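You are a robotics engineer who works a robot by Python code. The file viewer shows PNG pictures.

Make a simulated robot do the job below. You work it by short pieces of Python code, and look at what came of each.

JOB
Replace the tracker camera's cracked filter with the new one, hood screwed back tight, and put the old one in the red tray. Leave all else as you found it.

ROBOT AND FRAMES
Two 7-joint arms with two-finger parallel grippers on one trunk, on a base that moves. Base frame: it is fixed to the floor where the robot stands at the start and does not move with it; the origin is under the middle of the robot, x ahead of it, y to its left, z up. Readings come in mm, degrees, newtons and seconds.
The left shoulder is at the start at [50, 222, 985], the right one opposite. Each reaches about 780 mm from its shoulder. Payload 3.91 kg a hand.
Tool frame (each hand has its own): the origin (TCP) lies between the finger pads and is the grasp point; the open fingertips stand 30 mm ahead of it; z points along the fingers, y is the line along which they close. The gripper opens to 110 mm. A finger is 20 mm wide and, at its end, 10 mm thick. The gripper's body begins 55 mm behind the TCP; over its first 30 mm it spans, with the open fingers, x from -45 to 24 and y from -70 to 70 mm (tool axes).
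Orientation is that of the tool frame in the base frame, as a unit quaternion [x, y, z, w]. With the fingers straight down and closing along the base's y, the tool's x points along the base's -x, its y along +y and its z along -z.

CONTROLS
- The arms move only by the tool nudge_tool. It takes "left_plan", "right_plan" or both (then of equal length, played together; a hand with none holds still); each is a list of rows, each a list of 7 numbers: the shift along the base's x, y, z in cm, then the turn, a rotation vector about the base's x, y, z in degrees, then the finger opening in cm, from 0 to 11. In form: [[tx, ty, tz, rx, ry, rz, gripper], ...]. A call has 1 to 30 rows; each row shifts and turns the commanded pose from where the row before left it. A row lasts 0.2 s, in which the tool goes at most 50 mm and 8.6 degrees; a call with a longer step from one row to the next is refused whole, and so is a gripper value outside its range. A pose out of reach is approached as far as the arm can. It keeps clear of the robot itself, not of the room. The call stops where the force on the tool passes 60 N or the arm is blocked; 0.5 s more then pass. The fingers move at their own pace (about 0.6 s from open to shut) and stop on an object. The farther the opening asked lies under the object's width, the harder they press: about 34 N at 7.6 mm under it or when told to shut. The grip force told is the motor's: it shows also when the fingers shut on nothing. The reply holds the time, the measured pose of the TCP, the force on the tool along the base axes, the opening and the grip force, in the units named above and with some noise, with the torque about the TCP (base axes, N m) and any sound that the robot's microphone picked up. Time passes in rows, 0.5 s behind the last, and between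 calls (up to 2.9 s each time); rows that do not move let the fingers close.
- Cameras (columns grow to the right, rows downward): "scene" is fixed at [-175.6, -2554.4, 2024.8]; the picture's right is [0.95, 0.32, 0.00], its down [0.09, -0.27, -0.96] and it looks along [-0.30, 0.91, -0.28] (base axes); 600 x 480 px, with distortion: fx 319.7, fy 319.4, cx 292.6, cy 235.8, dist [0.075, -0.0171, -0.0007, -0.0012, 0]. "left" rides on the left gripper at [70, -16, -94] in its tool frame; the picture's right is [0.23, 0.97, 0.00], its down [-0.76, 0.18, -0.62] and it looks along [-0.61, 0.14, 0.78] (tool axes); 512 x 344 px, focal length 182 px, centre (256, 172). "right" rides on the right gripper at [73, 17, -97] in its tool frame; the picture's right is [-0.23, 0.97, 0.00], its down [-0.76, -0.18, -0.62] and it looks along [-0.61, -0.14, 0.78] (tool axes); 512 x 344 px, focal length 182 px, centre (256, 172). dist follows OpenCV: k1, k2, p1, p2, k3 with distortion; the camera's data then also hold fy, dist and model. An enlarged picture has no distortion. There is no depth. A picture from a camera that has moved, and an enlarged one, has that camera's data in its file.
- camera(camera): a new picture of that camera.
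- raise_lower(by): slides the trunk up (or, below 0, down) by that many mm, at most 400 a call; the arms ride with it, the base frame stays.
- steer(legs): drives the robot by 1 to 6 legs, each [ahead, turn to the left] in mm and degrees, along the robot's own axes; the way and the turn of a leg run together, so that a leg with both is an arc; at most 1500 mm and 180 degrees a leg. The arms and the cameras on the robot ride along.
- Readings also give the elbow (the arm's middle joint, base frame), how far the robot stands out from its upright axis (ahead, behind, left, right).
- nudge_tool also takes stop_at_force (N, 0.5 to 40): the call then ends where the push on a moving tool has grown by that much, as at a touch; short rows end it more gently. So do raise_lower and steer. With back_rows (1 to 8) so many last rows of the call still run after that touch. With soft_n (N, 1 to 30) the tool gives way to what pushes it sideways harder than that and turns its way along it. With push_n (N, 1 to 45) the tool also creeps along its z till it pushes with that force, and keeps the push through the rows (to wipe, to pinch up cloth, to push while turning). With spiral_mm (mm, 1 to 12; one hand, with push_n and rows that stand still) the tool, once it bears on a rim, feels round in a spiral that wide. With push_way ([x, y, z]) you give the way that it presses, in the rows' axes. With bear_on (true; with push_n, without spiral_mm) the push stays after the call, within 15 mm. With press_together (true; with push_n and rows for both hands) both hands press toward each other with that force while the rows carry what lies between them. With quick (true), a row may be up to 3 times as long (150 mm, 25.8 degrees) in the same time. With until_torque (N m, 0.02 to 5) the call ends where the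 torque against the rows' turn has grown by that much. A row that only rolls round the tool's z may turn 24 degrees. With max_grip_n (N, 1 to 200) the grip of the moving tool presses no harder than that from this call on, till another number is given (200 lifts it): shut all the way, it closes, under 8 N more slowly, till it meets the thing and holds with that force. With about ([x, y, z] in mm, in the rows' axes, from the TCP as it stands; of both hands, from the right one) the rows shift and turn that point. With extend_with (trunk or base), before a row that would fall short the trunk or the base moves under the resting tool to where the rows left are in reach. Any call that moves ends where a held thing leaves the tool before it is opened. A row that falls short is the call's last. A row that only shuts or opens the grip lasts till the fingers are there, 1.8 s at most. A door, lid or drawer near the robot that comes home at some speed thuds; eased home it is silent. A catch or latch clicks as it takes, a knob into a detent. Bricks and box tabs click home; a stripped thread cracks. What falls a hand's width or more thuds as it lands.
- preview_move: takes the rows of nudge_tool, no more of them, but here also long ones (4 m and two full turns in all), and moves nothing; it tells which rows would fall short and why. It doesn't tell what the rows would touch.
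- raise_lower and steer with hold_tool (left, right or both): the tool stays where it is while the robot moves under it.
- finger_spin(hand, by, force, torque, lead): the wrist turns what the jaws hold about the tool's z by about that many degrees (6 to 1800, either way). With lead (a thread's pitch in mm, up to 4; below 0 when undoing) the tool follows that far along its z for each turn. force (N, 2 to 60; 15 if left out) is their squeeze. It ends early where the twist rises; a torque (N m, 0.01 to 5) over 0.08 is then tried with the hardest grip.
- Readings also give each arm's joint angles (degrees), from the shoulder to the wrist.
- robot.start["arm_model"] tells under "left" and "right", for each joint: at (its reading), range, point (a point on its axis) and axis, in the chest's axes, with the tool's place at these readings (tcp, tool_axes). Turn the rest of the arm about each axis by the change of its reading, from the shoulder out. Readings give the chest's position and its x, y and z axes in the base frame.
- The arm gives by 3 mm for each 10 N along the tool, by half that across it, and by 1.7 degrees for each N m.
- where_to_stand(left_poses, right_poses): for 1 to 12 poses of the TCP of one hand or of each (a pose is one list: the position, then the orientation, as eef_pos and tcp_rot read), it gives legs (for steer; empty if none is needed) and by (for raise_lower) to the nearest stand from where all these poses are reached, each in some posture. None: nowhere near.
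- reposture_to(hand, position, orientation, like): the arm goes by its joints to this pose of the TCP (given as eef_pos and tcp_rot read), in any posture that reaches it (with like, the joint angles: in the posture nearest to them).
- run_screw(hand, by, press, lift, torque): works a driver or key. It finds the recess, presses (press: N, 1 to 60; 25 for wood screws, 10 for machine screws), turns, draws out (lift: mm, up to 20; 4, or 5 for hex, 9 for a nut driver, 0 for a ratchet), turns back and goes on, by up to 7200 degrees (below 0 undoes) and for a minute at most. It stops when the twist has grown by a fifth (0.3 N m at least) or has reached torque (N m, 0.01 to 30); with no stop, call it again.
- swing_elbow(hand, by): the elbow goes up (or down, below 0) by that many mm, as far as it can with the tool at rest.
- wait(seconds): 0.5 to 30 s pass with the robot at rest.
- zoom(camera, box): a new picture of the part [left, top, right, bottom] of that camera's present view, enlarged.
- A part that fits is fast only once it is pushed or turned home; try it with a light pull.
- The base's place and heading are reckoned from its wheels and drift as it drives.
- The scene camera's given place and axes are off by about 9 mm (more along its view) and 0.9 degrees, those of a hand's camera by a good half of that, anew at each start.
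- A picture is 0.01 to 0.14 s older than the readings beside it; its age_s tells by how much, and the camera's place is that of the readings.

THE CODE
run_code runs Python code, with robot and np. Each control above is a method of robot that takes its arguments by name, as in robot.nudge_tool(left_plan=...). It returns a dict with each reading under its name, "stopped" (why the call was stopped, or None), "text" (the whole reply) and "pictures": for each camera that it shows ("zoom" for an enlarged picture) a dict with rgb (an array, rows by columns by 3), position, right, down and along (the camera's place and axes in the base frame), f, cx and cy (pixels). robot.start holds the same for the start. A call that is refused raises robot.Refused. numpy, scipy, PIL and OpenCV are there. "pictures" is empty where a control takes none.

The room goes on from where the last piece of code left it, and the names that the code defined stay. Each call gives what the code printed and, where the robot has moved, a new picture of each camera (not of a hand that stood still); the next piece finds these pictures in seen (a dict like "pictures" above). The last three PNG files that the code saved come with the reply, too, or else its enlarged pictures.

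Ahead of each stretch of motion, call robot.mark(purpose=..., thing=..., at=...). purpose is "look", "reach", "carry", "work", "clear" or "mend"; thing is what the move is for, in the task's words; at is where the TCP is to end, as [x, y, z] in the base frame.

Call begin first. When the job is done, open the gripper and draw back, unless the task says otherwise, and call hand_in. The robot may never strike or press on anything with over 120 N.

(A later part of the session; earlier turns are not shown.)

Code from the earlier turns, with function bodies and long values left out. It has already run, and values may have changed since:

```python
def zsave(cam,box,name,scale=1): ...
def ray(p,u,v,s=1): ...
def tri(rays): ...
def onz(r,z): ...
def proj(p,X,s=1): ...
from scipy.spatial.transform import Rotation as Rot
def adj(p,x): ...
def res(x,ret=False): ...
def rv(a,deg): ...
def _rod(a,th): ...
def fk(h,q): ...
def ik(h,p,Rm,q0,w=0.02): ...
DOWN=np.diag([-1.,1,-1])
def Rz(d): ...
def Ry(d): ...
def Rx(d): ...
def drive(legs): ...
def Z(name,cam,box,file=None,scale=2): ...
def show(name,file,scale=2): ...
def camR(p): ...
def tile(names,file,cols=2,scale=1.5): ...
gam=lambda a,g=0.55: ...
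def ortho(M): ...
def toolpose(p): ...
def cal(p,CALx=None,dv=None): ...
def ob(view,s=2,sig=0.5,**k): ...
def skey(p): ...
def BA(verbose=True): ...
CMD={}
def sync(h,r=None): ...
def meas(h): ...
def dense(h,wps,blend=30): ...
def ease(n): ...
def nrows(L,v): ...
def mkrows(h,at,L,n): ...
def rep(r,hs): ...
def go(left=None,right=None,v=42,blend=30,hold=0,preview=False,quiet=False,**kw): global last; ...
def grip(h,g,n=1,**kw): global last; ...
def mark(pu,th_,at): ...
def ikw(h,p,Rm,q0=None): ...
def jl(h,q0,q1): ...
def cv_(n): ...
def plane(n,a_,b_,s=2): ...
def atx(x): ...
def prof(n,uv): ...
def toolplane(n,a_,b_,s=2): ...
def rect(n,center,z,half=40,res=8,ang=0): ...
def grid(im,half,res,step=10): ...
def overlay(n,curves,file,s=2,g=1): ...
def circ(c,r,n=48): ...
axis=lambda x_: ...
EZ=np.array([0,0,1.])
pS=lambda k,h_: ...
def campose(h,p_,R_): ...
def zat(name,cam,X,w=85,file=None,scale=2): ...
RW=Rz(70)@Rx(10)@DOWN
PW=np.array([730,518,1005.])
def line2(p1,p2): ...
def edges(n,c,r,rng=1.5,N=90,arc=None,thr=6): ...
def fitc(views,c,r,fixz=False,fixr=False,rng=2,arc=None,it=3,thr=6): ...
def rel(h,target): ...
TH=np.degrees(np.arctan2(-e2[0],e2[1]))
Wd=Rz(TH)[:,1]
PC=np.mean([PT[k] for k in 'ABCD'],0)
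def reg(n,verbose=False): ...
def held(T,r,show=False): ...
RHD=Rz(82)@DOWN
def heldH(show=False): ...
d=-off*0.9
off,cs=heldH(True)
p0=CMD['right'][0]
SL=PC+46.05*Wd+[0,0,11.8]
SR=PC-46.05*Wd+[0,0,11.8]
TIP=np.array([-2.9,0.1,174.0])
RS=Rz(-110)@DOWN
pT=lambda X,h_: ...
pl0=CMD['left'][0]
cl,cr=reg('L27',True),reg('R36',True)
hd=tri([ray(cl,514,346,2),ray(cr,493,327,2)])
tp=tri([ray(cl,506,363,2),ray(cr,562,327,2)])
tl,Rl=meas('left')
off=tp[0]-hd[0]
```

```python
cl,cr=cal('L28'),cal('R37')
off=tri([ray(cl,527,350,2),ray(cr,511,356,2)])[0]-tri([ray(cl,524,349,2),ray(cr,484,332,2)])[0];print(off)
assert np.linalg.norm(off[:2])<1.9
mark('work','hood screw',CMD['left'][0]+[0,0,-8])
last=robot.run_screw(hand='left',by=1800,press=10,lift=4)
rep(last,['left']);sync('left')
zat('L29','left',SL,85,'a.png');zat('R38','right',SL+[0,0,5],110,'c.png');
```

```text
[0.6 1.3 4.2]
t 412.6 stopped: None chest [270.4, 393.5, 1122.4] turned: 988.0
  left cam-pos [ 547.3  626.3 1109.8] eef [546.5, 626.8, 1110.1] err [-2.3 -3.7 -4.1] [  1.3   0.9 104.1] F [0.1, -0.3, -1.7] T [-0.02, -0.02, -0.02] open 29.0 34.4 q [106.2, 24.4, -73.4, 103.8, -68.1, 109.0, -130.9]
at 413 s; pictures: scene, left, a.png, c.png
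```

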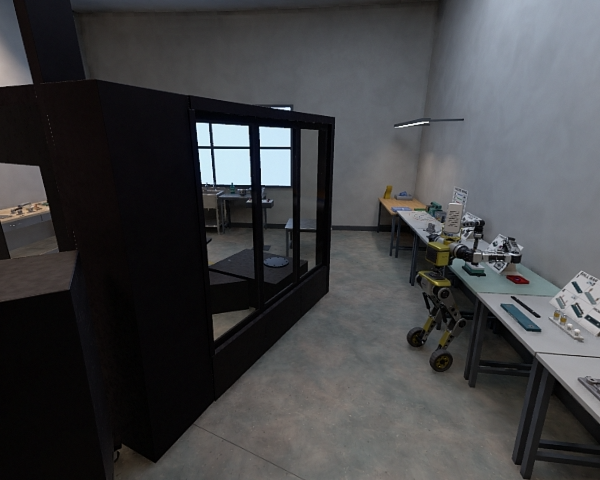

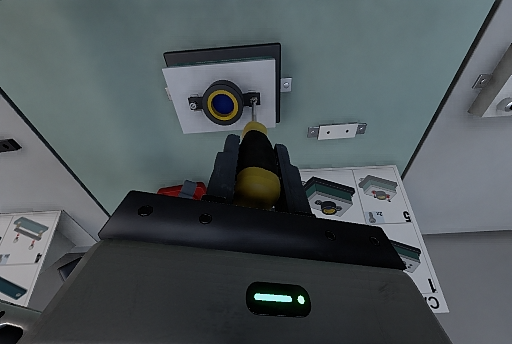

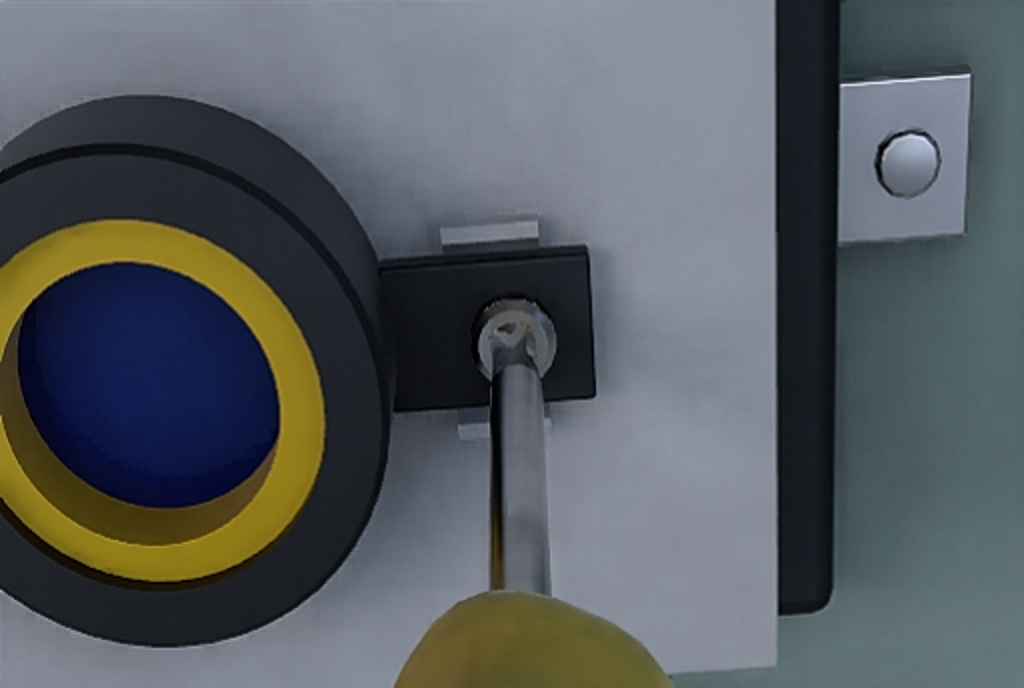

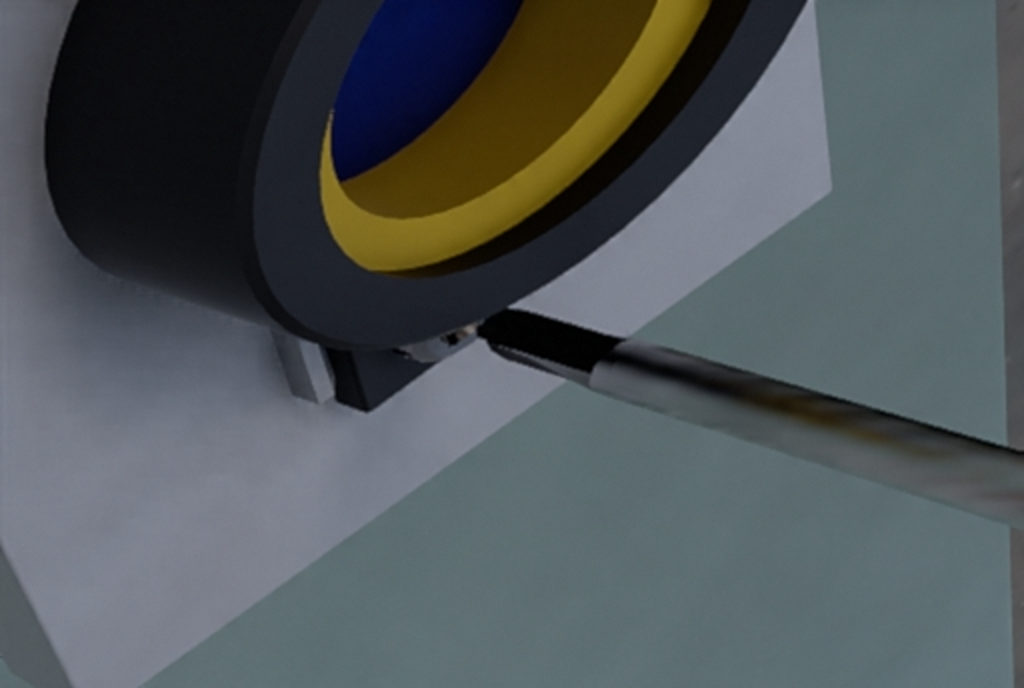

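```python
mark('work','hood screw',CMD['left'][0]+[0,0,-5])
last=robot.run_screw(hand='left',by=1080,press=10,lift=4)
rep(last,['left']);sync('left')
zat('L30','left',SL,85,'a.png');zat('R39','right',SL+[0,0,5],110,'c.png');zat('R39r','right',SR+[0,0,5],110,'b.png');
```

```text
t 434.1 stopped: the twist has grown chest [270.7, 394.0, 1120.6] turned: 453.0
  left cam-pos [ 546.3  626.  1104.2] eef [545.2, 625.3, 1104.3] err [-1.  -0.3 -5.6] [-0.2 -0.1 91.5] F [-0.4, -0.1, 0.4] T [-0.05, 0.0, 0.02] open 29.0 33.7 q [115.3, 27.5, -85.0, 105.5, -62.8, 98.3, -43.4]
at 434 s; pictures: scene, left, a.png, c.png, b.png
```

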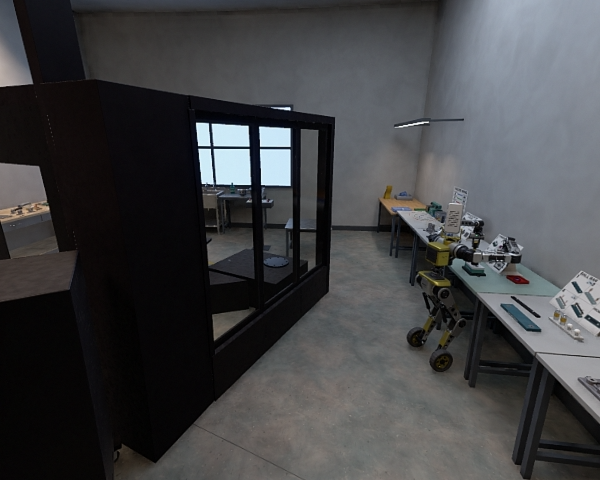

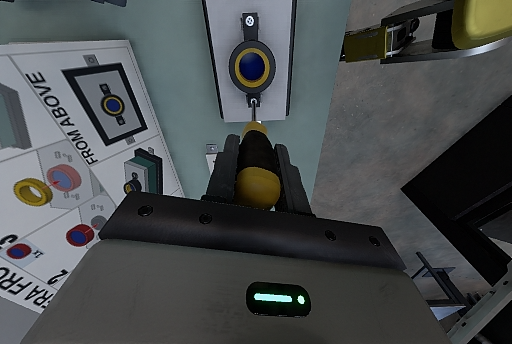

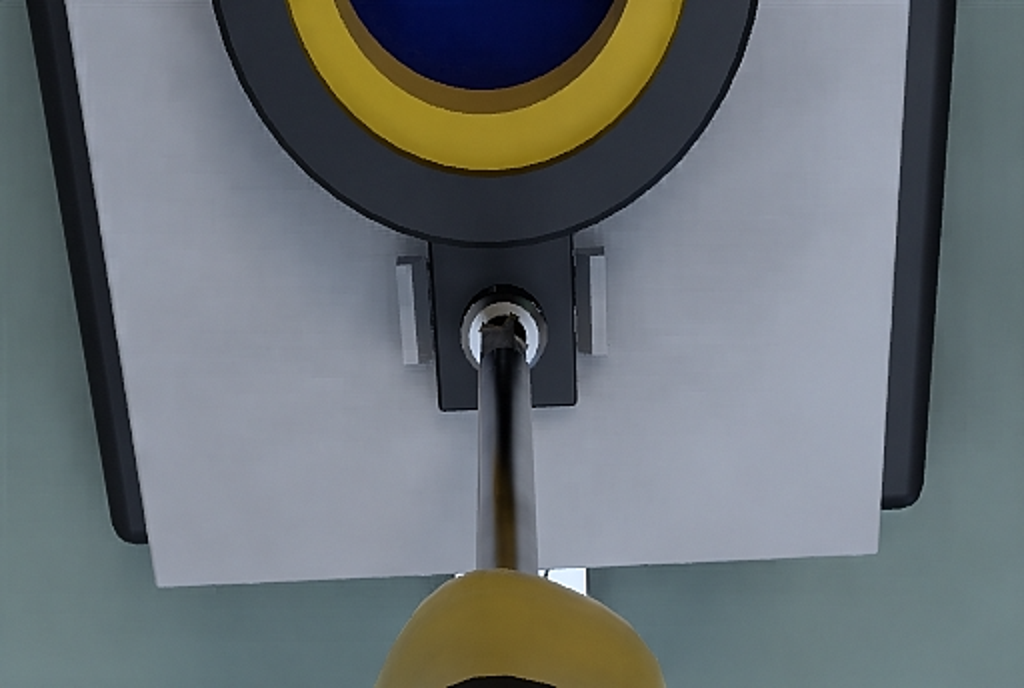

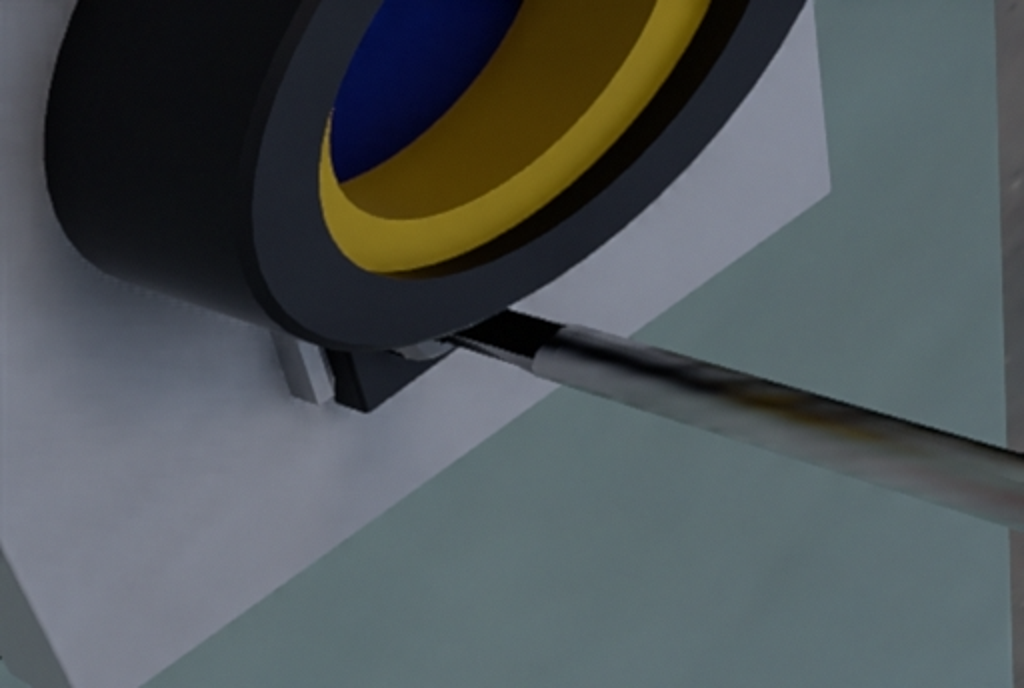

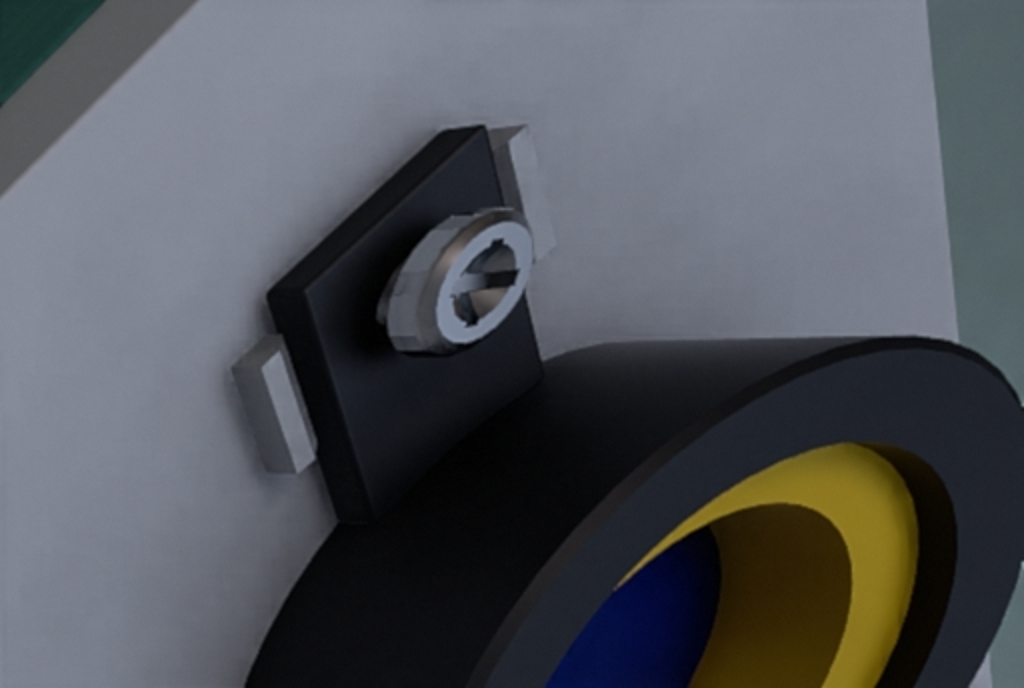

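```python
def snug(tq=0.55,step=1.2,n=26,push=18):
    global last
    tl,Rl=meas('left');ax_=Rl[:,2]*step
    rows=[[0,0,0,0,0,0,0]]*4+[[0,0,0,*map(float,ax_),0]]*n
    last=robot.nudge_tool(left_plan=rows,push_n=push,until_torque=tq,about=(Rl@TIP).tolist())
    t2,R2=meas('left');print('turned',np.degrees(Rot.from_matrix(R2@Rl.T).as_rotvec()),t2-tl)
    rep(last,['left']);sync('left')
mark('work','hood screw',CMD['left'][0])
snug()
zat('L31','left',SL,85,'a.png');zat('R40','right',SL+[0,0,5],110,'c.png');
```

```text
turned [  0.1  -0.4 -17.5] [-0.  -1.5 -0.5]
t 439.6 stopped: stopped in row 21 (left hand): the torque grew by the amount asked; the commanded pose is now the measured one chest [270.5, 394.0, 1120.4] left joints allow a turn about the tool's z of: [110.0, -270.0] stopped in row 21 (left hand): the torque grew by the amount asked; the commanded pose is now the measured one
  left cam-pos [ 546.3  624.5 1103.6] eef [544.7, 624.8, 1104.2] err [-0.  -1.5 -0.5] [  0.1  -0.4 -17.5] F [-1.0, 0.2, -0.3] T [-0.05, 0.11, 0.05] open 29.0 34.1 q [112.8, 27.1, -82.1, 105.6, -64.3, 100.4, -59.7]
at 440 s; pictures: scene, left, a.png, c.png
```

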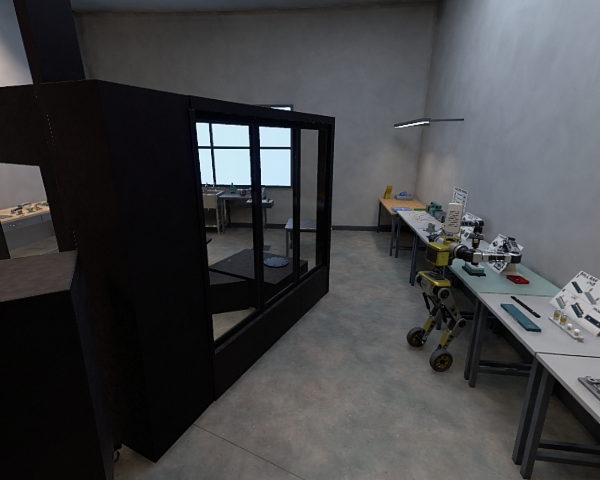

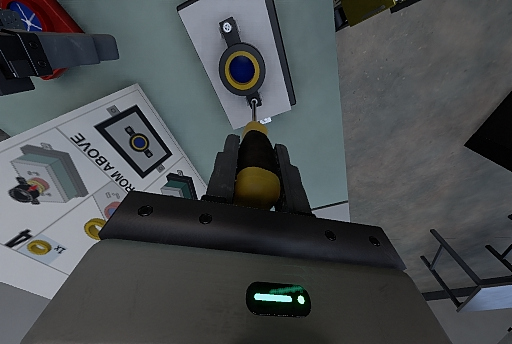

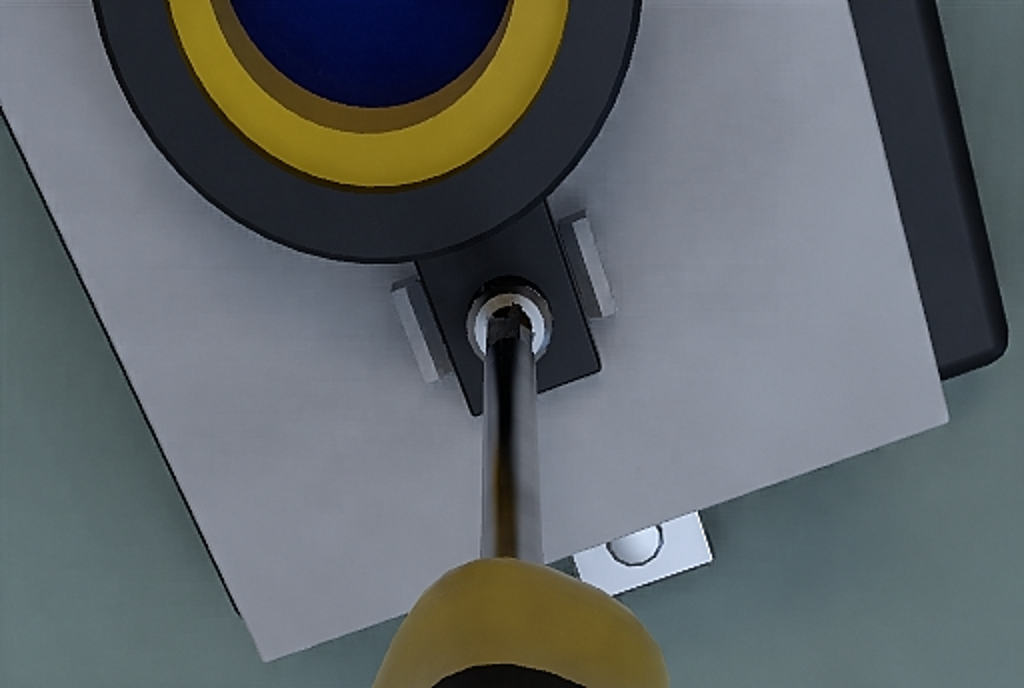

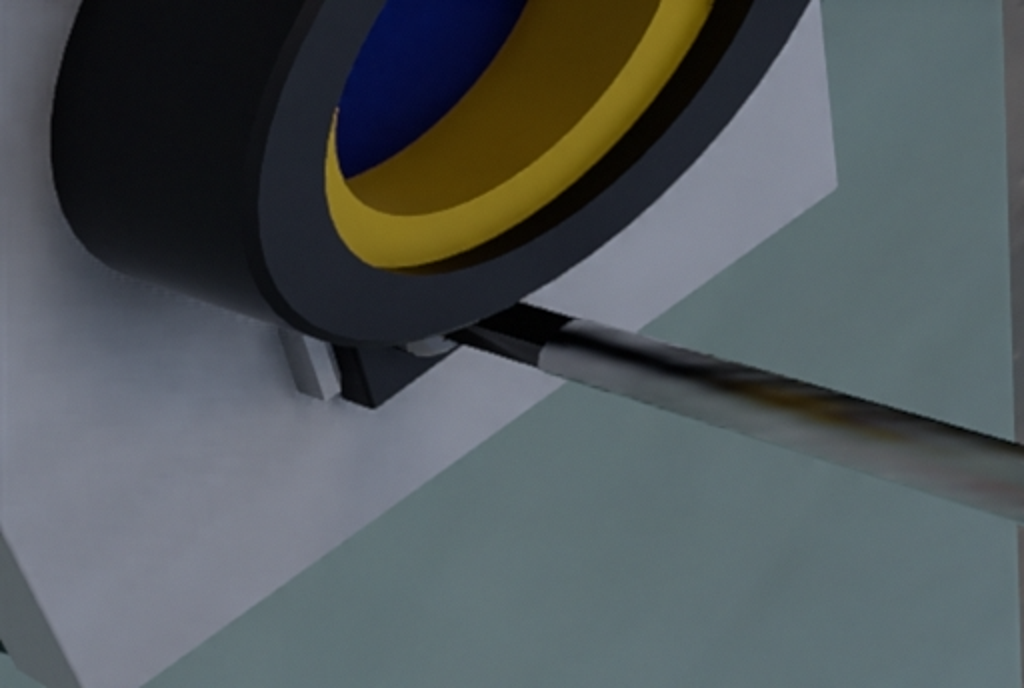

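```python
p0=CMD['left'][0];R0_=CMD['left'][1]
RS=Rz(112)@DOWN
mark('carry','screwdriver',pT(SR,5))
go(left=[(p0+[0,0,10],R0_),(p0+[0,0,40],Rz(76)@DOWN),(pT(SR,33),RS),(pT(SR,5),RS)],v=24,blend=9)
zat('L32','left',SR,85,'a.png');zat('R41','right',SR+[0,0,5],110,'c.png');zat('L32l','left',SL,85,'b.png');
```

```text
t 443.0 stopped: None chest [270.7, 394.0, 1120.7] left joints allow a turn about the tool's z of: [170.0, -220.0]
  left cam-pos [ 564.7  535.3 1115. ] eef [564.2, 534.8, 1113.9] err [-1.8  2.2  0.1] [ 0.2 -0.  -0. ] F [0.0, 0.8, -0.2] T [0.0, 0.03, 0.03] open 29.0 33.8 q [125.4, 11.0, -91.7, 98.0, -55.0, 90.4, -11.7]
at 443 s; pictures: scene, left, a.png, c.png, b.png
```

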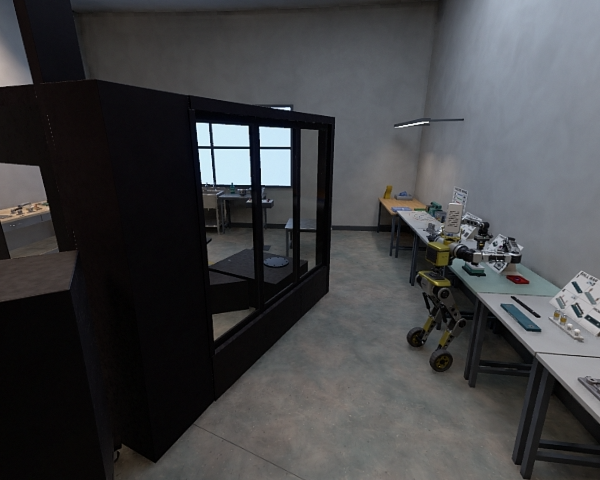

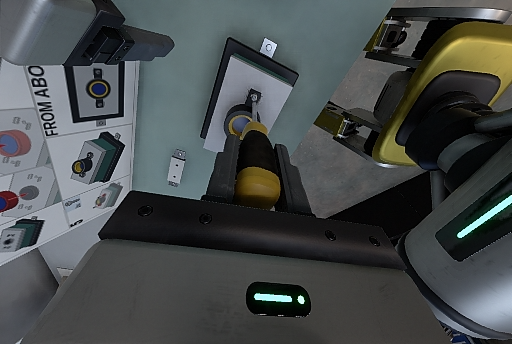

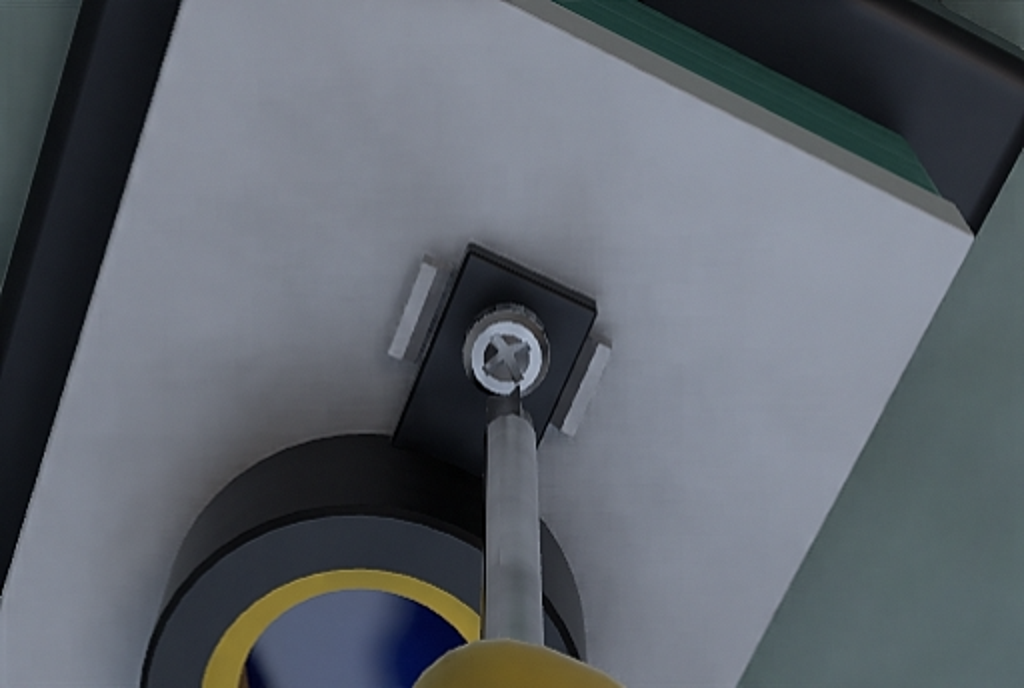

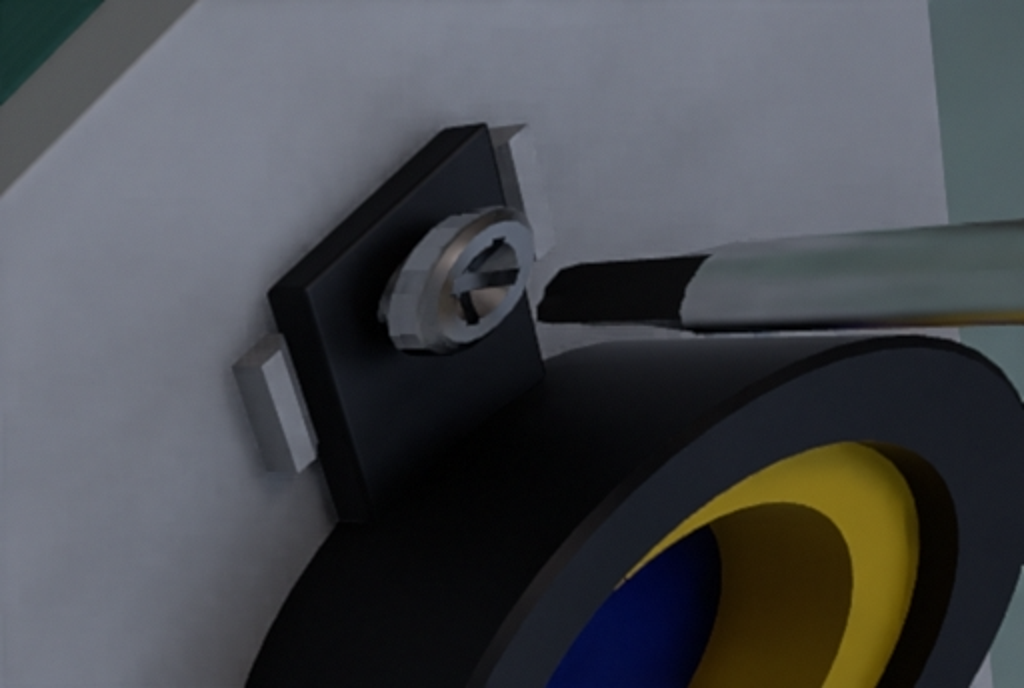

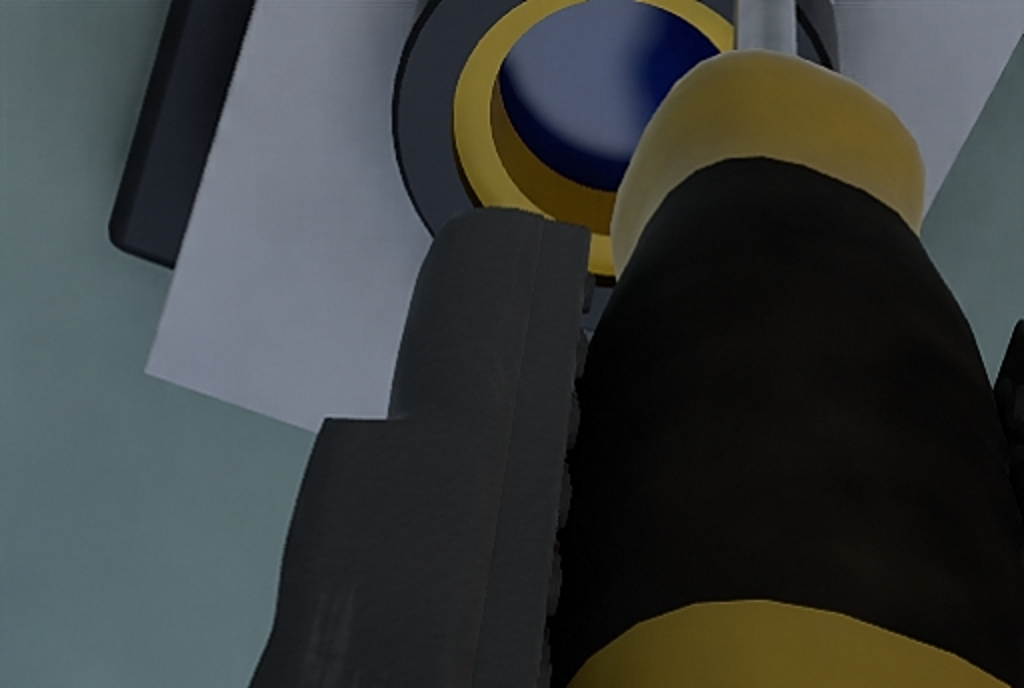

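```python
cl,cr=cal('L32'),cal('R41')
hd=tri([ray(cl,506,359,2),ray(cr,486,282,2)])[0]
off=tri([ray(cl,508,396,2),ray(cr,542,305,2)])[0]-hd;print(off,hd-SR)
go(left=[(CMD['left'][0]+[-off[0]*0.85,-off[1]*0.85,0],)])
zat('L33','left',SR,85,'a.png');zat('R42','right',SR+[0,0,5],110,'c.png');
```

```text
[-2.1  3.   3.3] [-0.6  0.3  1.1]
t 443.6 stopped: None chest [270.7, 394.0, 1120.6] left joints allow a turn about the tool's z of: [170.0, -220.0]
  left cam-pos [ 567.2  532.7 1113.3] eef [566.4, 532.2, 1114.3] err [-1.1  2.2 -1.6] [ 0.1  0.  -0.1] F [0.4, -1.0, -0.6] T [-0.01, 0.03, 0.03] open 29.0 34.5 q [125.4, 10.5, -91.6, 97.6, -55.0, 90.5, -11.7]
at 444 s; pictures: scene, a.png, c.png
```

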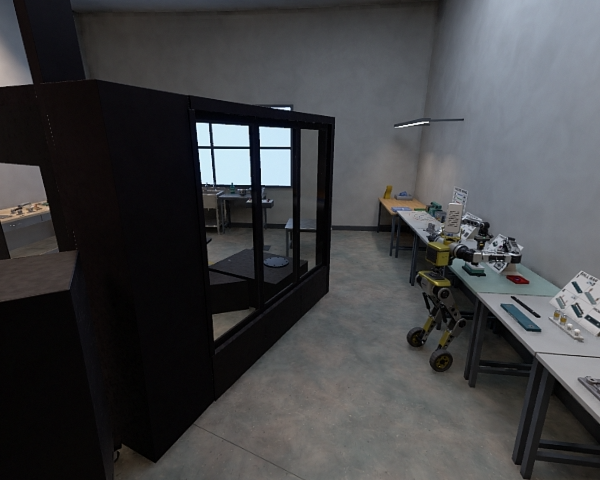

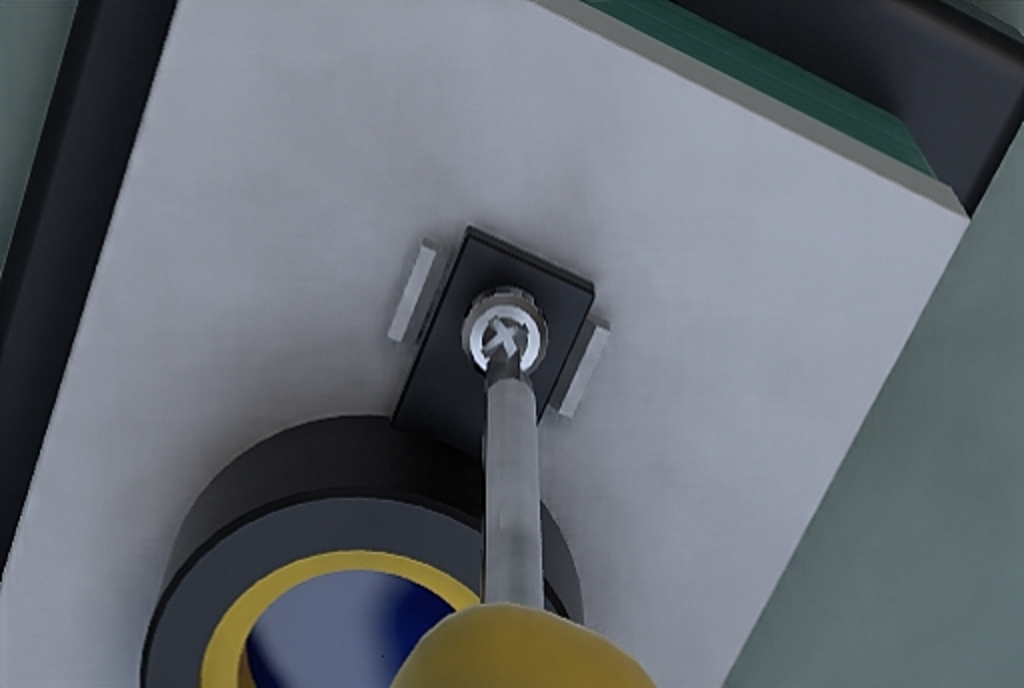

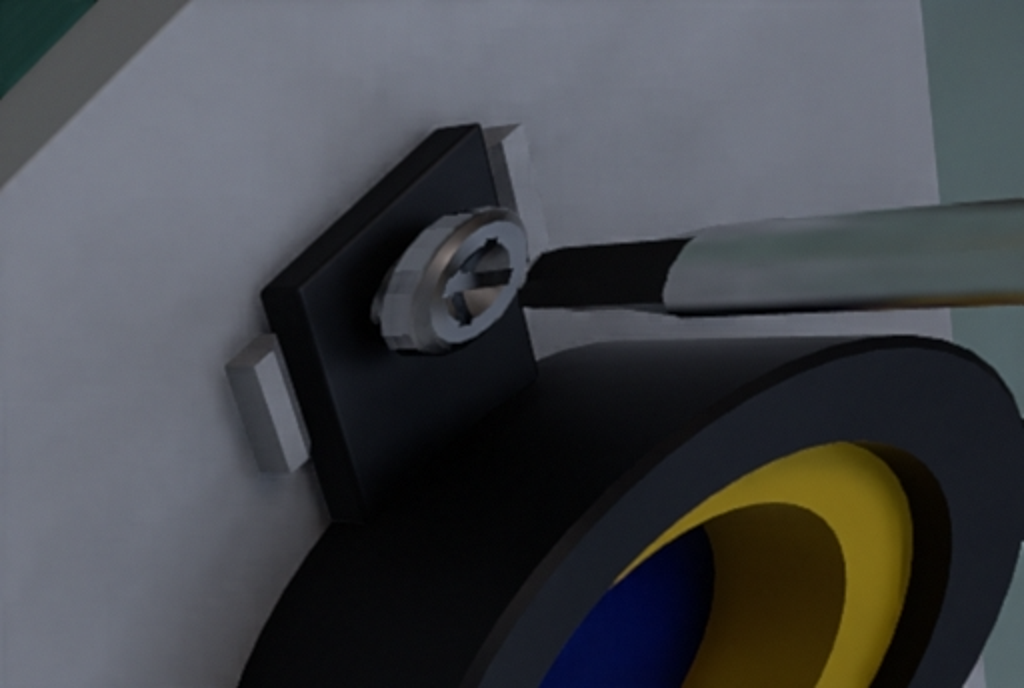

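```python
cl,cr=cal('L33'),cal('R42')
off=tri([ray(cl,507,360,2),ray(cr,523,289,2)])[0]-tri([ray(cl,504,341,2),ray(cr,479,282,2)])[0];print(off)
assert np.linalg.norm(off[:2])<1.9
mark('work','hood screw',CMD['left'][0]+[0,0,-8])
last=robot.run_screw(hand='left',by=1800,press=10,lift=4)
rep(last,['left']);sync('left')
zat('L34','left',SR,85,'a.png');zat('R43','right',SR+[0,0,5],110,'c.png');zat('L34l','left',SL,85,'b.png');
```

```text
[-0.9  1.   3.4]
t 503.7 stopped: None chest [271.1, 392.9, 1121.6] turned: 888.0
  left cam-pos [ 564.8  537.6 1110.5] eef [564.4, 535.8, 1111.4] err [-3.4  7.1 -4.4] [  -1.4    1.1 -128.3] F [0.1, 0.0, -1.1] T [0.0, 0.05, 0.0] open 29.0 33.5 q [106.8, 8.3, -72.6, 97.5, -68.9, 107.4, -131.7]
at 504 s; pictures: scene, left, a.png, c.png, b.png
```

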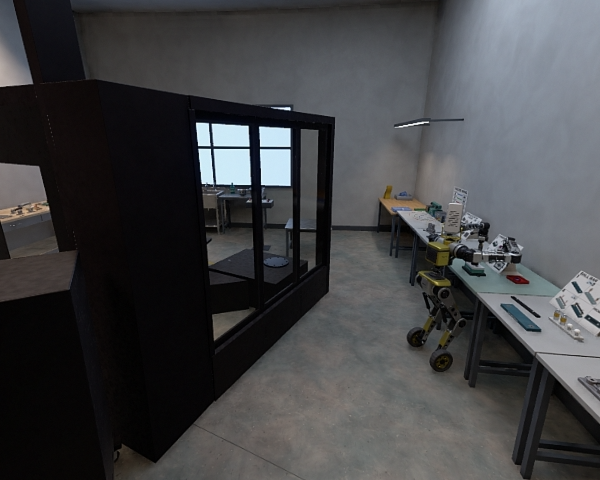

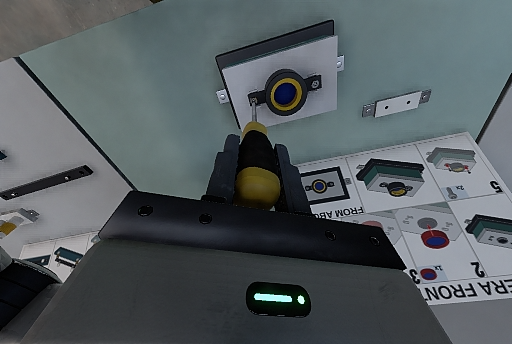

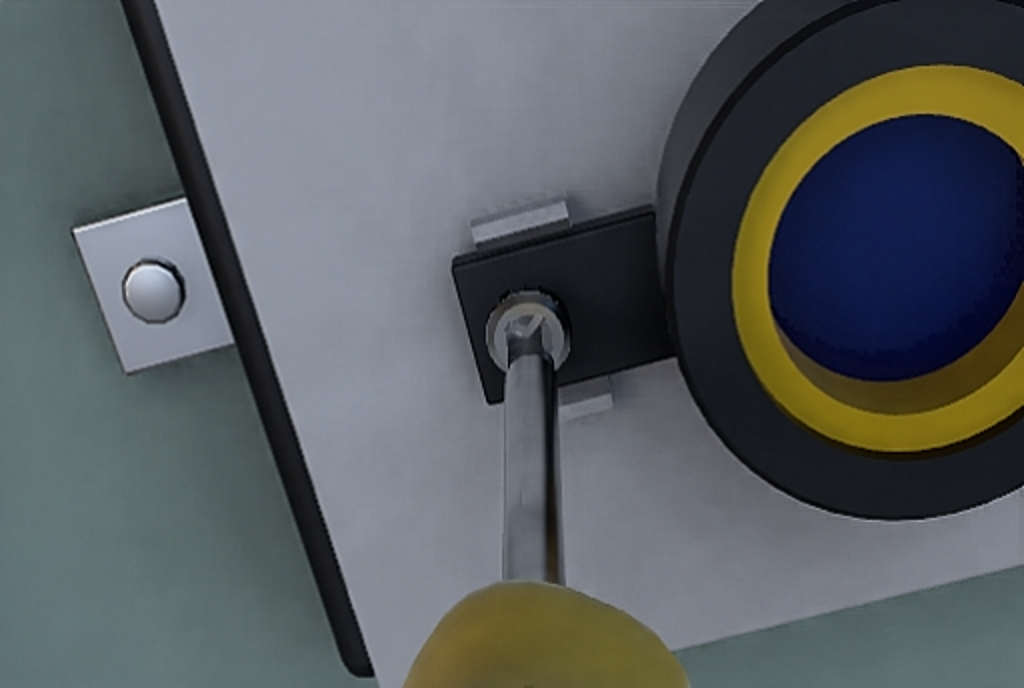

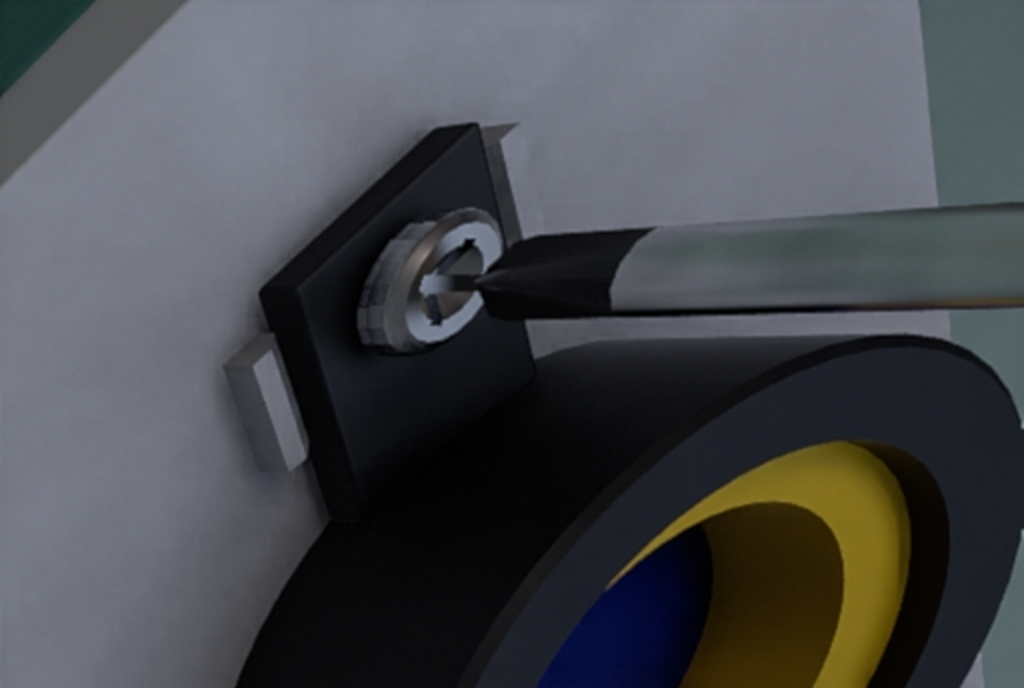

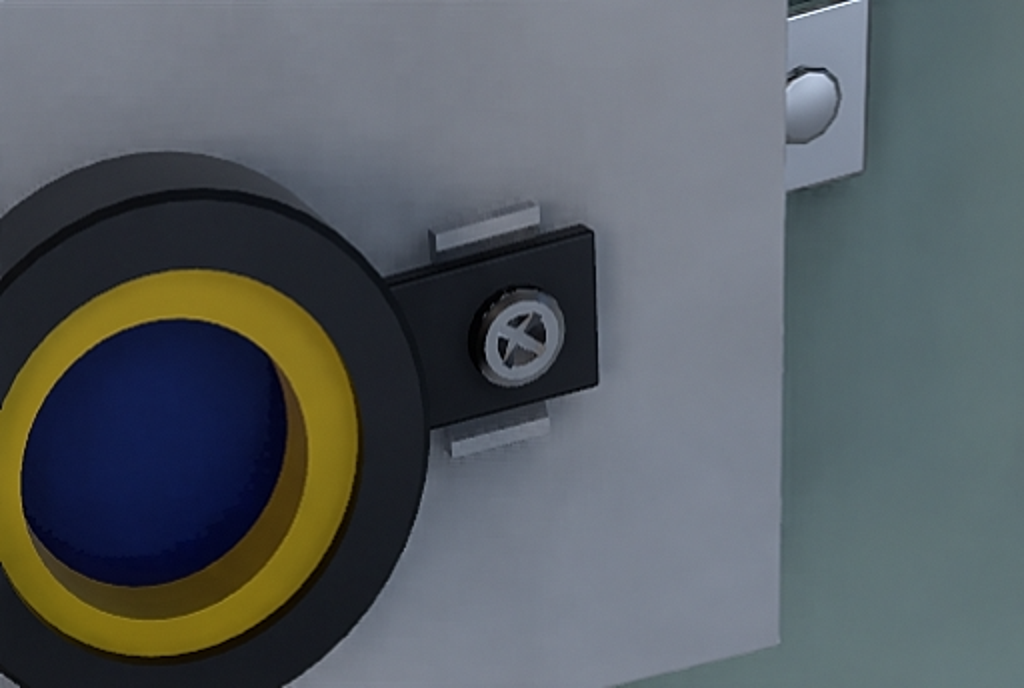

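```python
mark('work','hood screw',CMD['left'][0]+[0,0,-5])
last=robot.run_screw(hand='left',by=1080,press=10,lift=4)
rep(last,['left']);sync('left')
zat('L35','left',SR,85,'a.png');zat('R44','right',SR+[0,0,5],110,'c.png')
Rl=meas('left')[1];print('yaw',np.degrees(np.arctan2(-Rl[1,0],-Rl[0,0])),'lean',np.degrees(Rl[:2,2]))
```

```text
t 535.5 stopped: the twist has grown chest [270.0, 393.3, 1119.8] turned: 577.0
  left cam-pos [ 565.4  535.  1103.6] eef [565.2, 534.9, 1104.6] err [ 0.5 -2.7 -6.9] [   0.4    0.5 -112.6] F [0.5, -0.1, 0.8] T [-0.01, 0.01, 0.02] open 29.0 34.3 q [144.3, 6.2, -112.6, 99.5, -38.4, 74.6, 95.0]
yaw -128.93999255541533 lean [0.8 1.7]
at 535 s; pictures: scene, left, a.png, c.png
```

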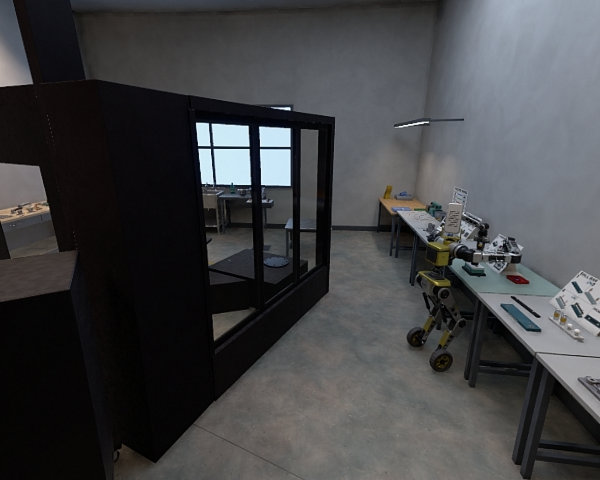

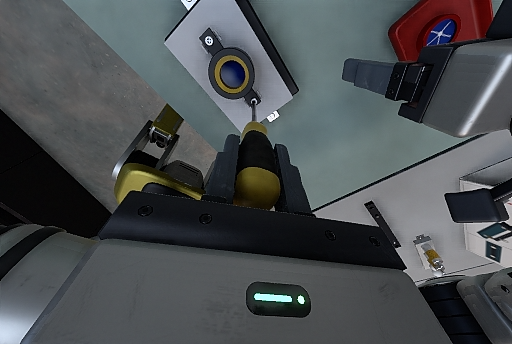

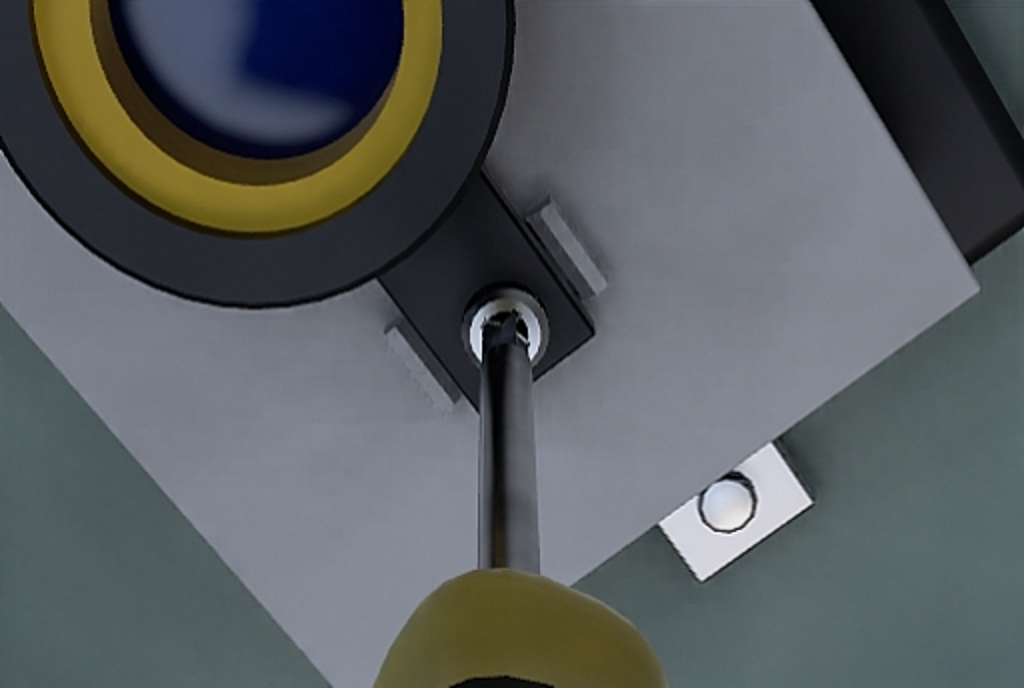

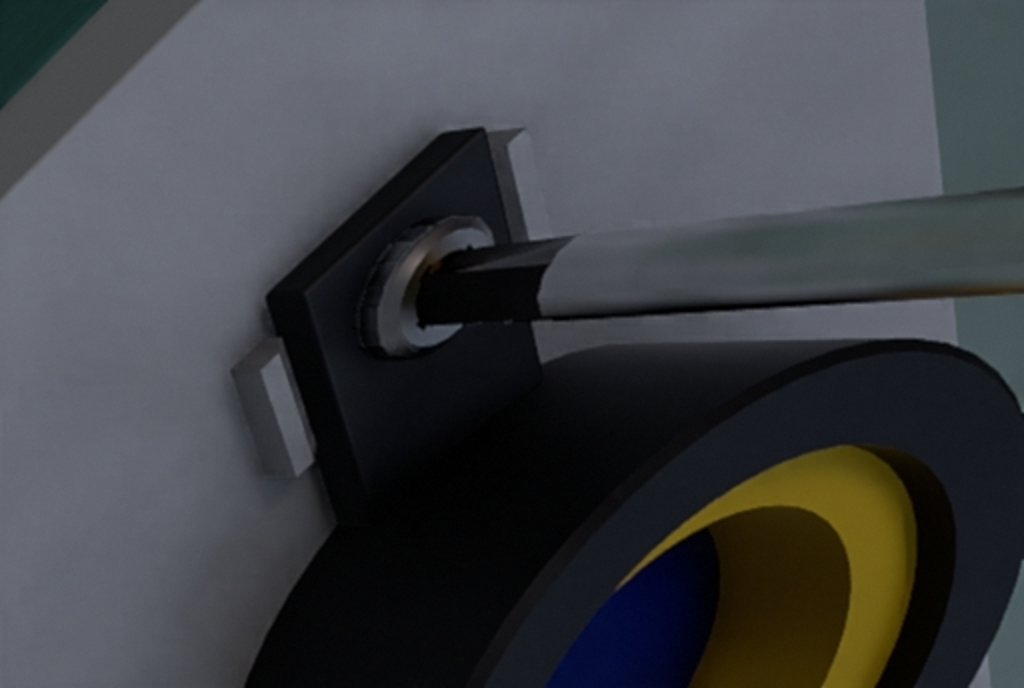

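```python
mark('work','hood screw',CMD['left'][0])
snug()
zat('L36','left',PC+[0,0,15],170,'a.png');zat('R45','right',SR+[0,0,5],110,'c.png');zat('R45w','right',PC+[0,0,15],220,'b.png')
cs=[reg('L36',True),reg('R45w',True)]
print('hood',fitc(cs,PC+[0,0,26],29.6,arc=lambda d:d<-0.1)[0]-PC,'ring',fitc(cs,PC+[0,0,23.4],16.8,arc=lambda d:d>0)[0]-PC)
cs=[reg('L5k',True),reg('R10',True)]
print('before: hood',fitc(cs,PC+[0,0,26],29.6,arc=lambda d:d<-0.1)[0]-PC,'ring',fitc(cs,PC+[0,0,23.4],16.8,arc=lambda d:d>0)[0]-PC)
```

```text
turned [  0.1   0.5 -18.5] [-0.2 -1.8  0.6]
t 541.5 stopped: stopped in row 22 (left hand): the torque grew by the amount asked; the commanded pose is now the measured one chest [270.0, 393.4, 1119.6] left joints allow a turn about the tool's z of: [270.0, -120.0] stopped in row 22 (left hand): the torque grew by the amount asked; the commanded pose is now the measured one
  left cam-pos [ 565.2  533.1 1104.2] eef [567.3, 533.9, 1103.7] err [-0.2 -1.8  0.6] [  0.1   0.5 -18.5] F [-0.8, 0.6, -1.4] T [0.08, 0.0, 0.01] open 29.0 34.2 q [140.4, 7.4, -108.6, 99.1, -42.5, 77.3, 79.5]
L36 124 [1.31, -1.34, -0.5, -5.54, -7.01, -0.36] 0.07
R45w 104 [-0.02, -0.07, -0.18, 0.29, 0.52, 0.7] 0.03
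hood [-0.8  0.6 26. ] ring [-0.1 -0.1 23.2]
L5k 118 [-0.83, -0.01, -0.14, -0.57, 5.05, -0.94] 0.06
R10 84 [-0.13, -0.04, -0.12, -0.12, -0.63, 0.09] 0.02
before: hood [-0.1  0.4 26. ] ring [-0.2  0.3 23.2]
at 542 s; pictures: scene, left, a.png, c.png, b.png
```

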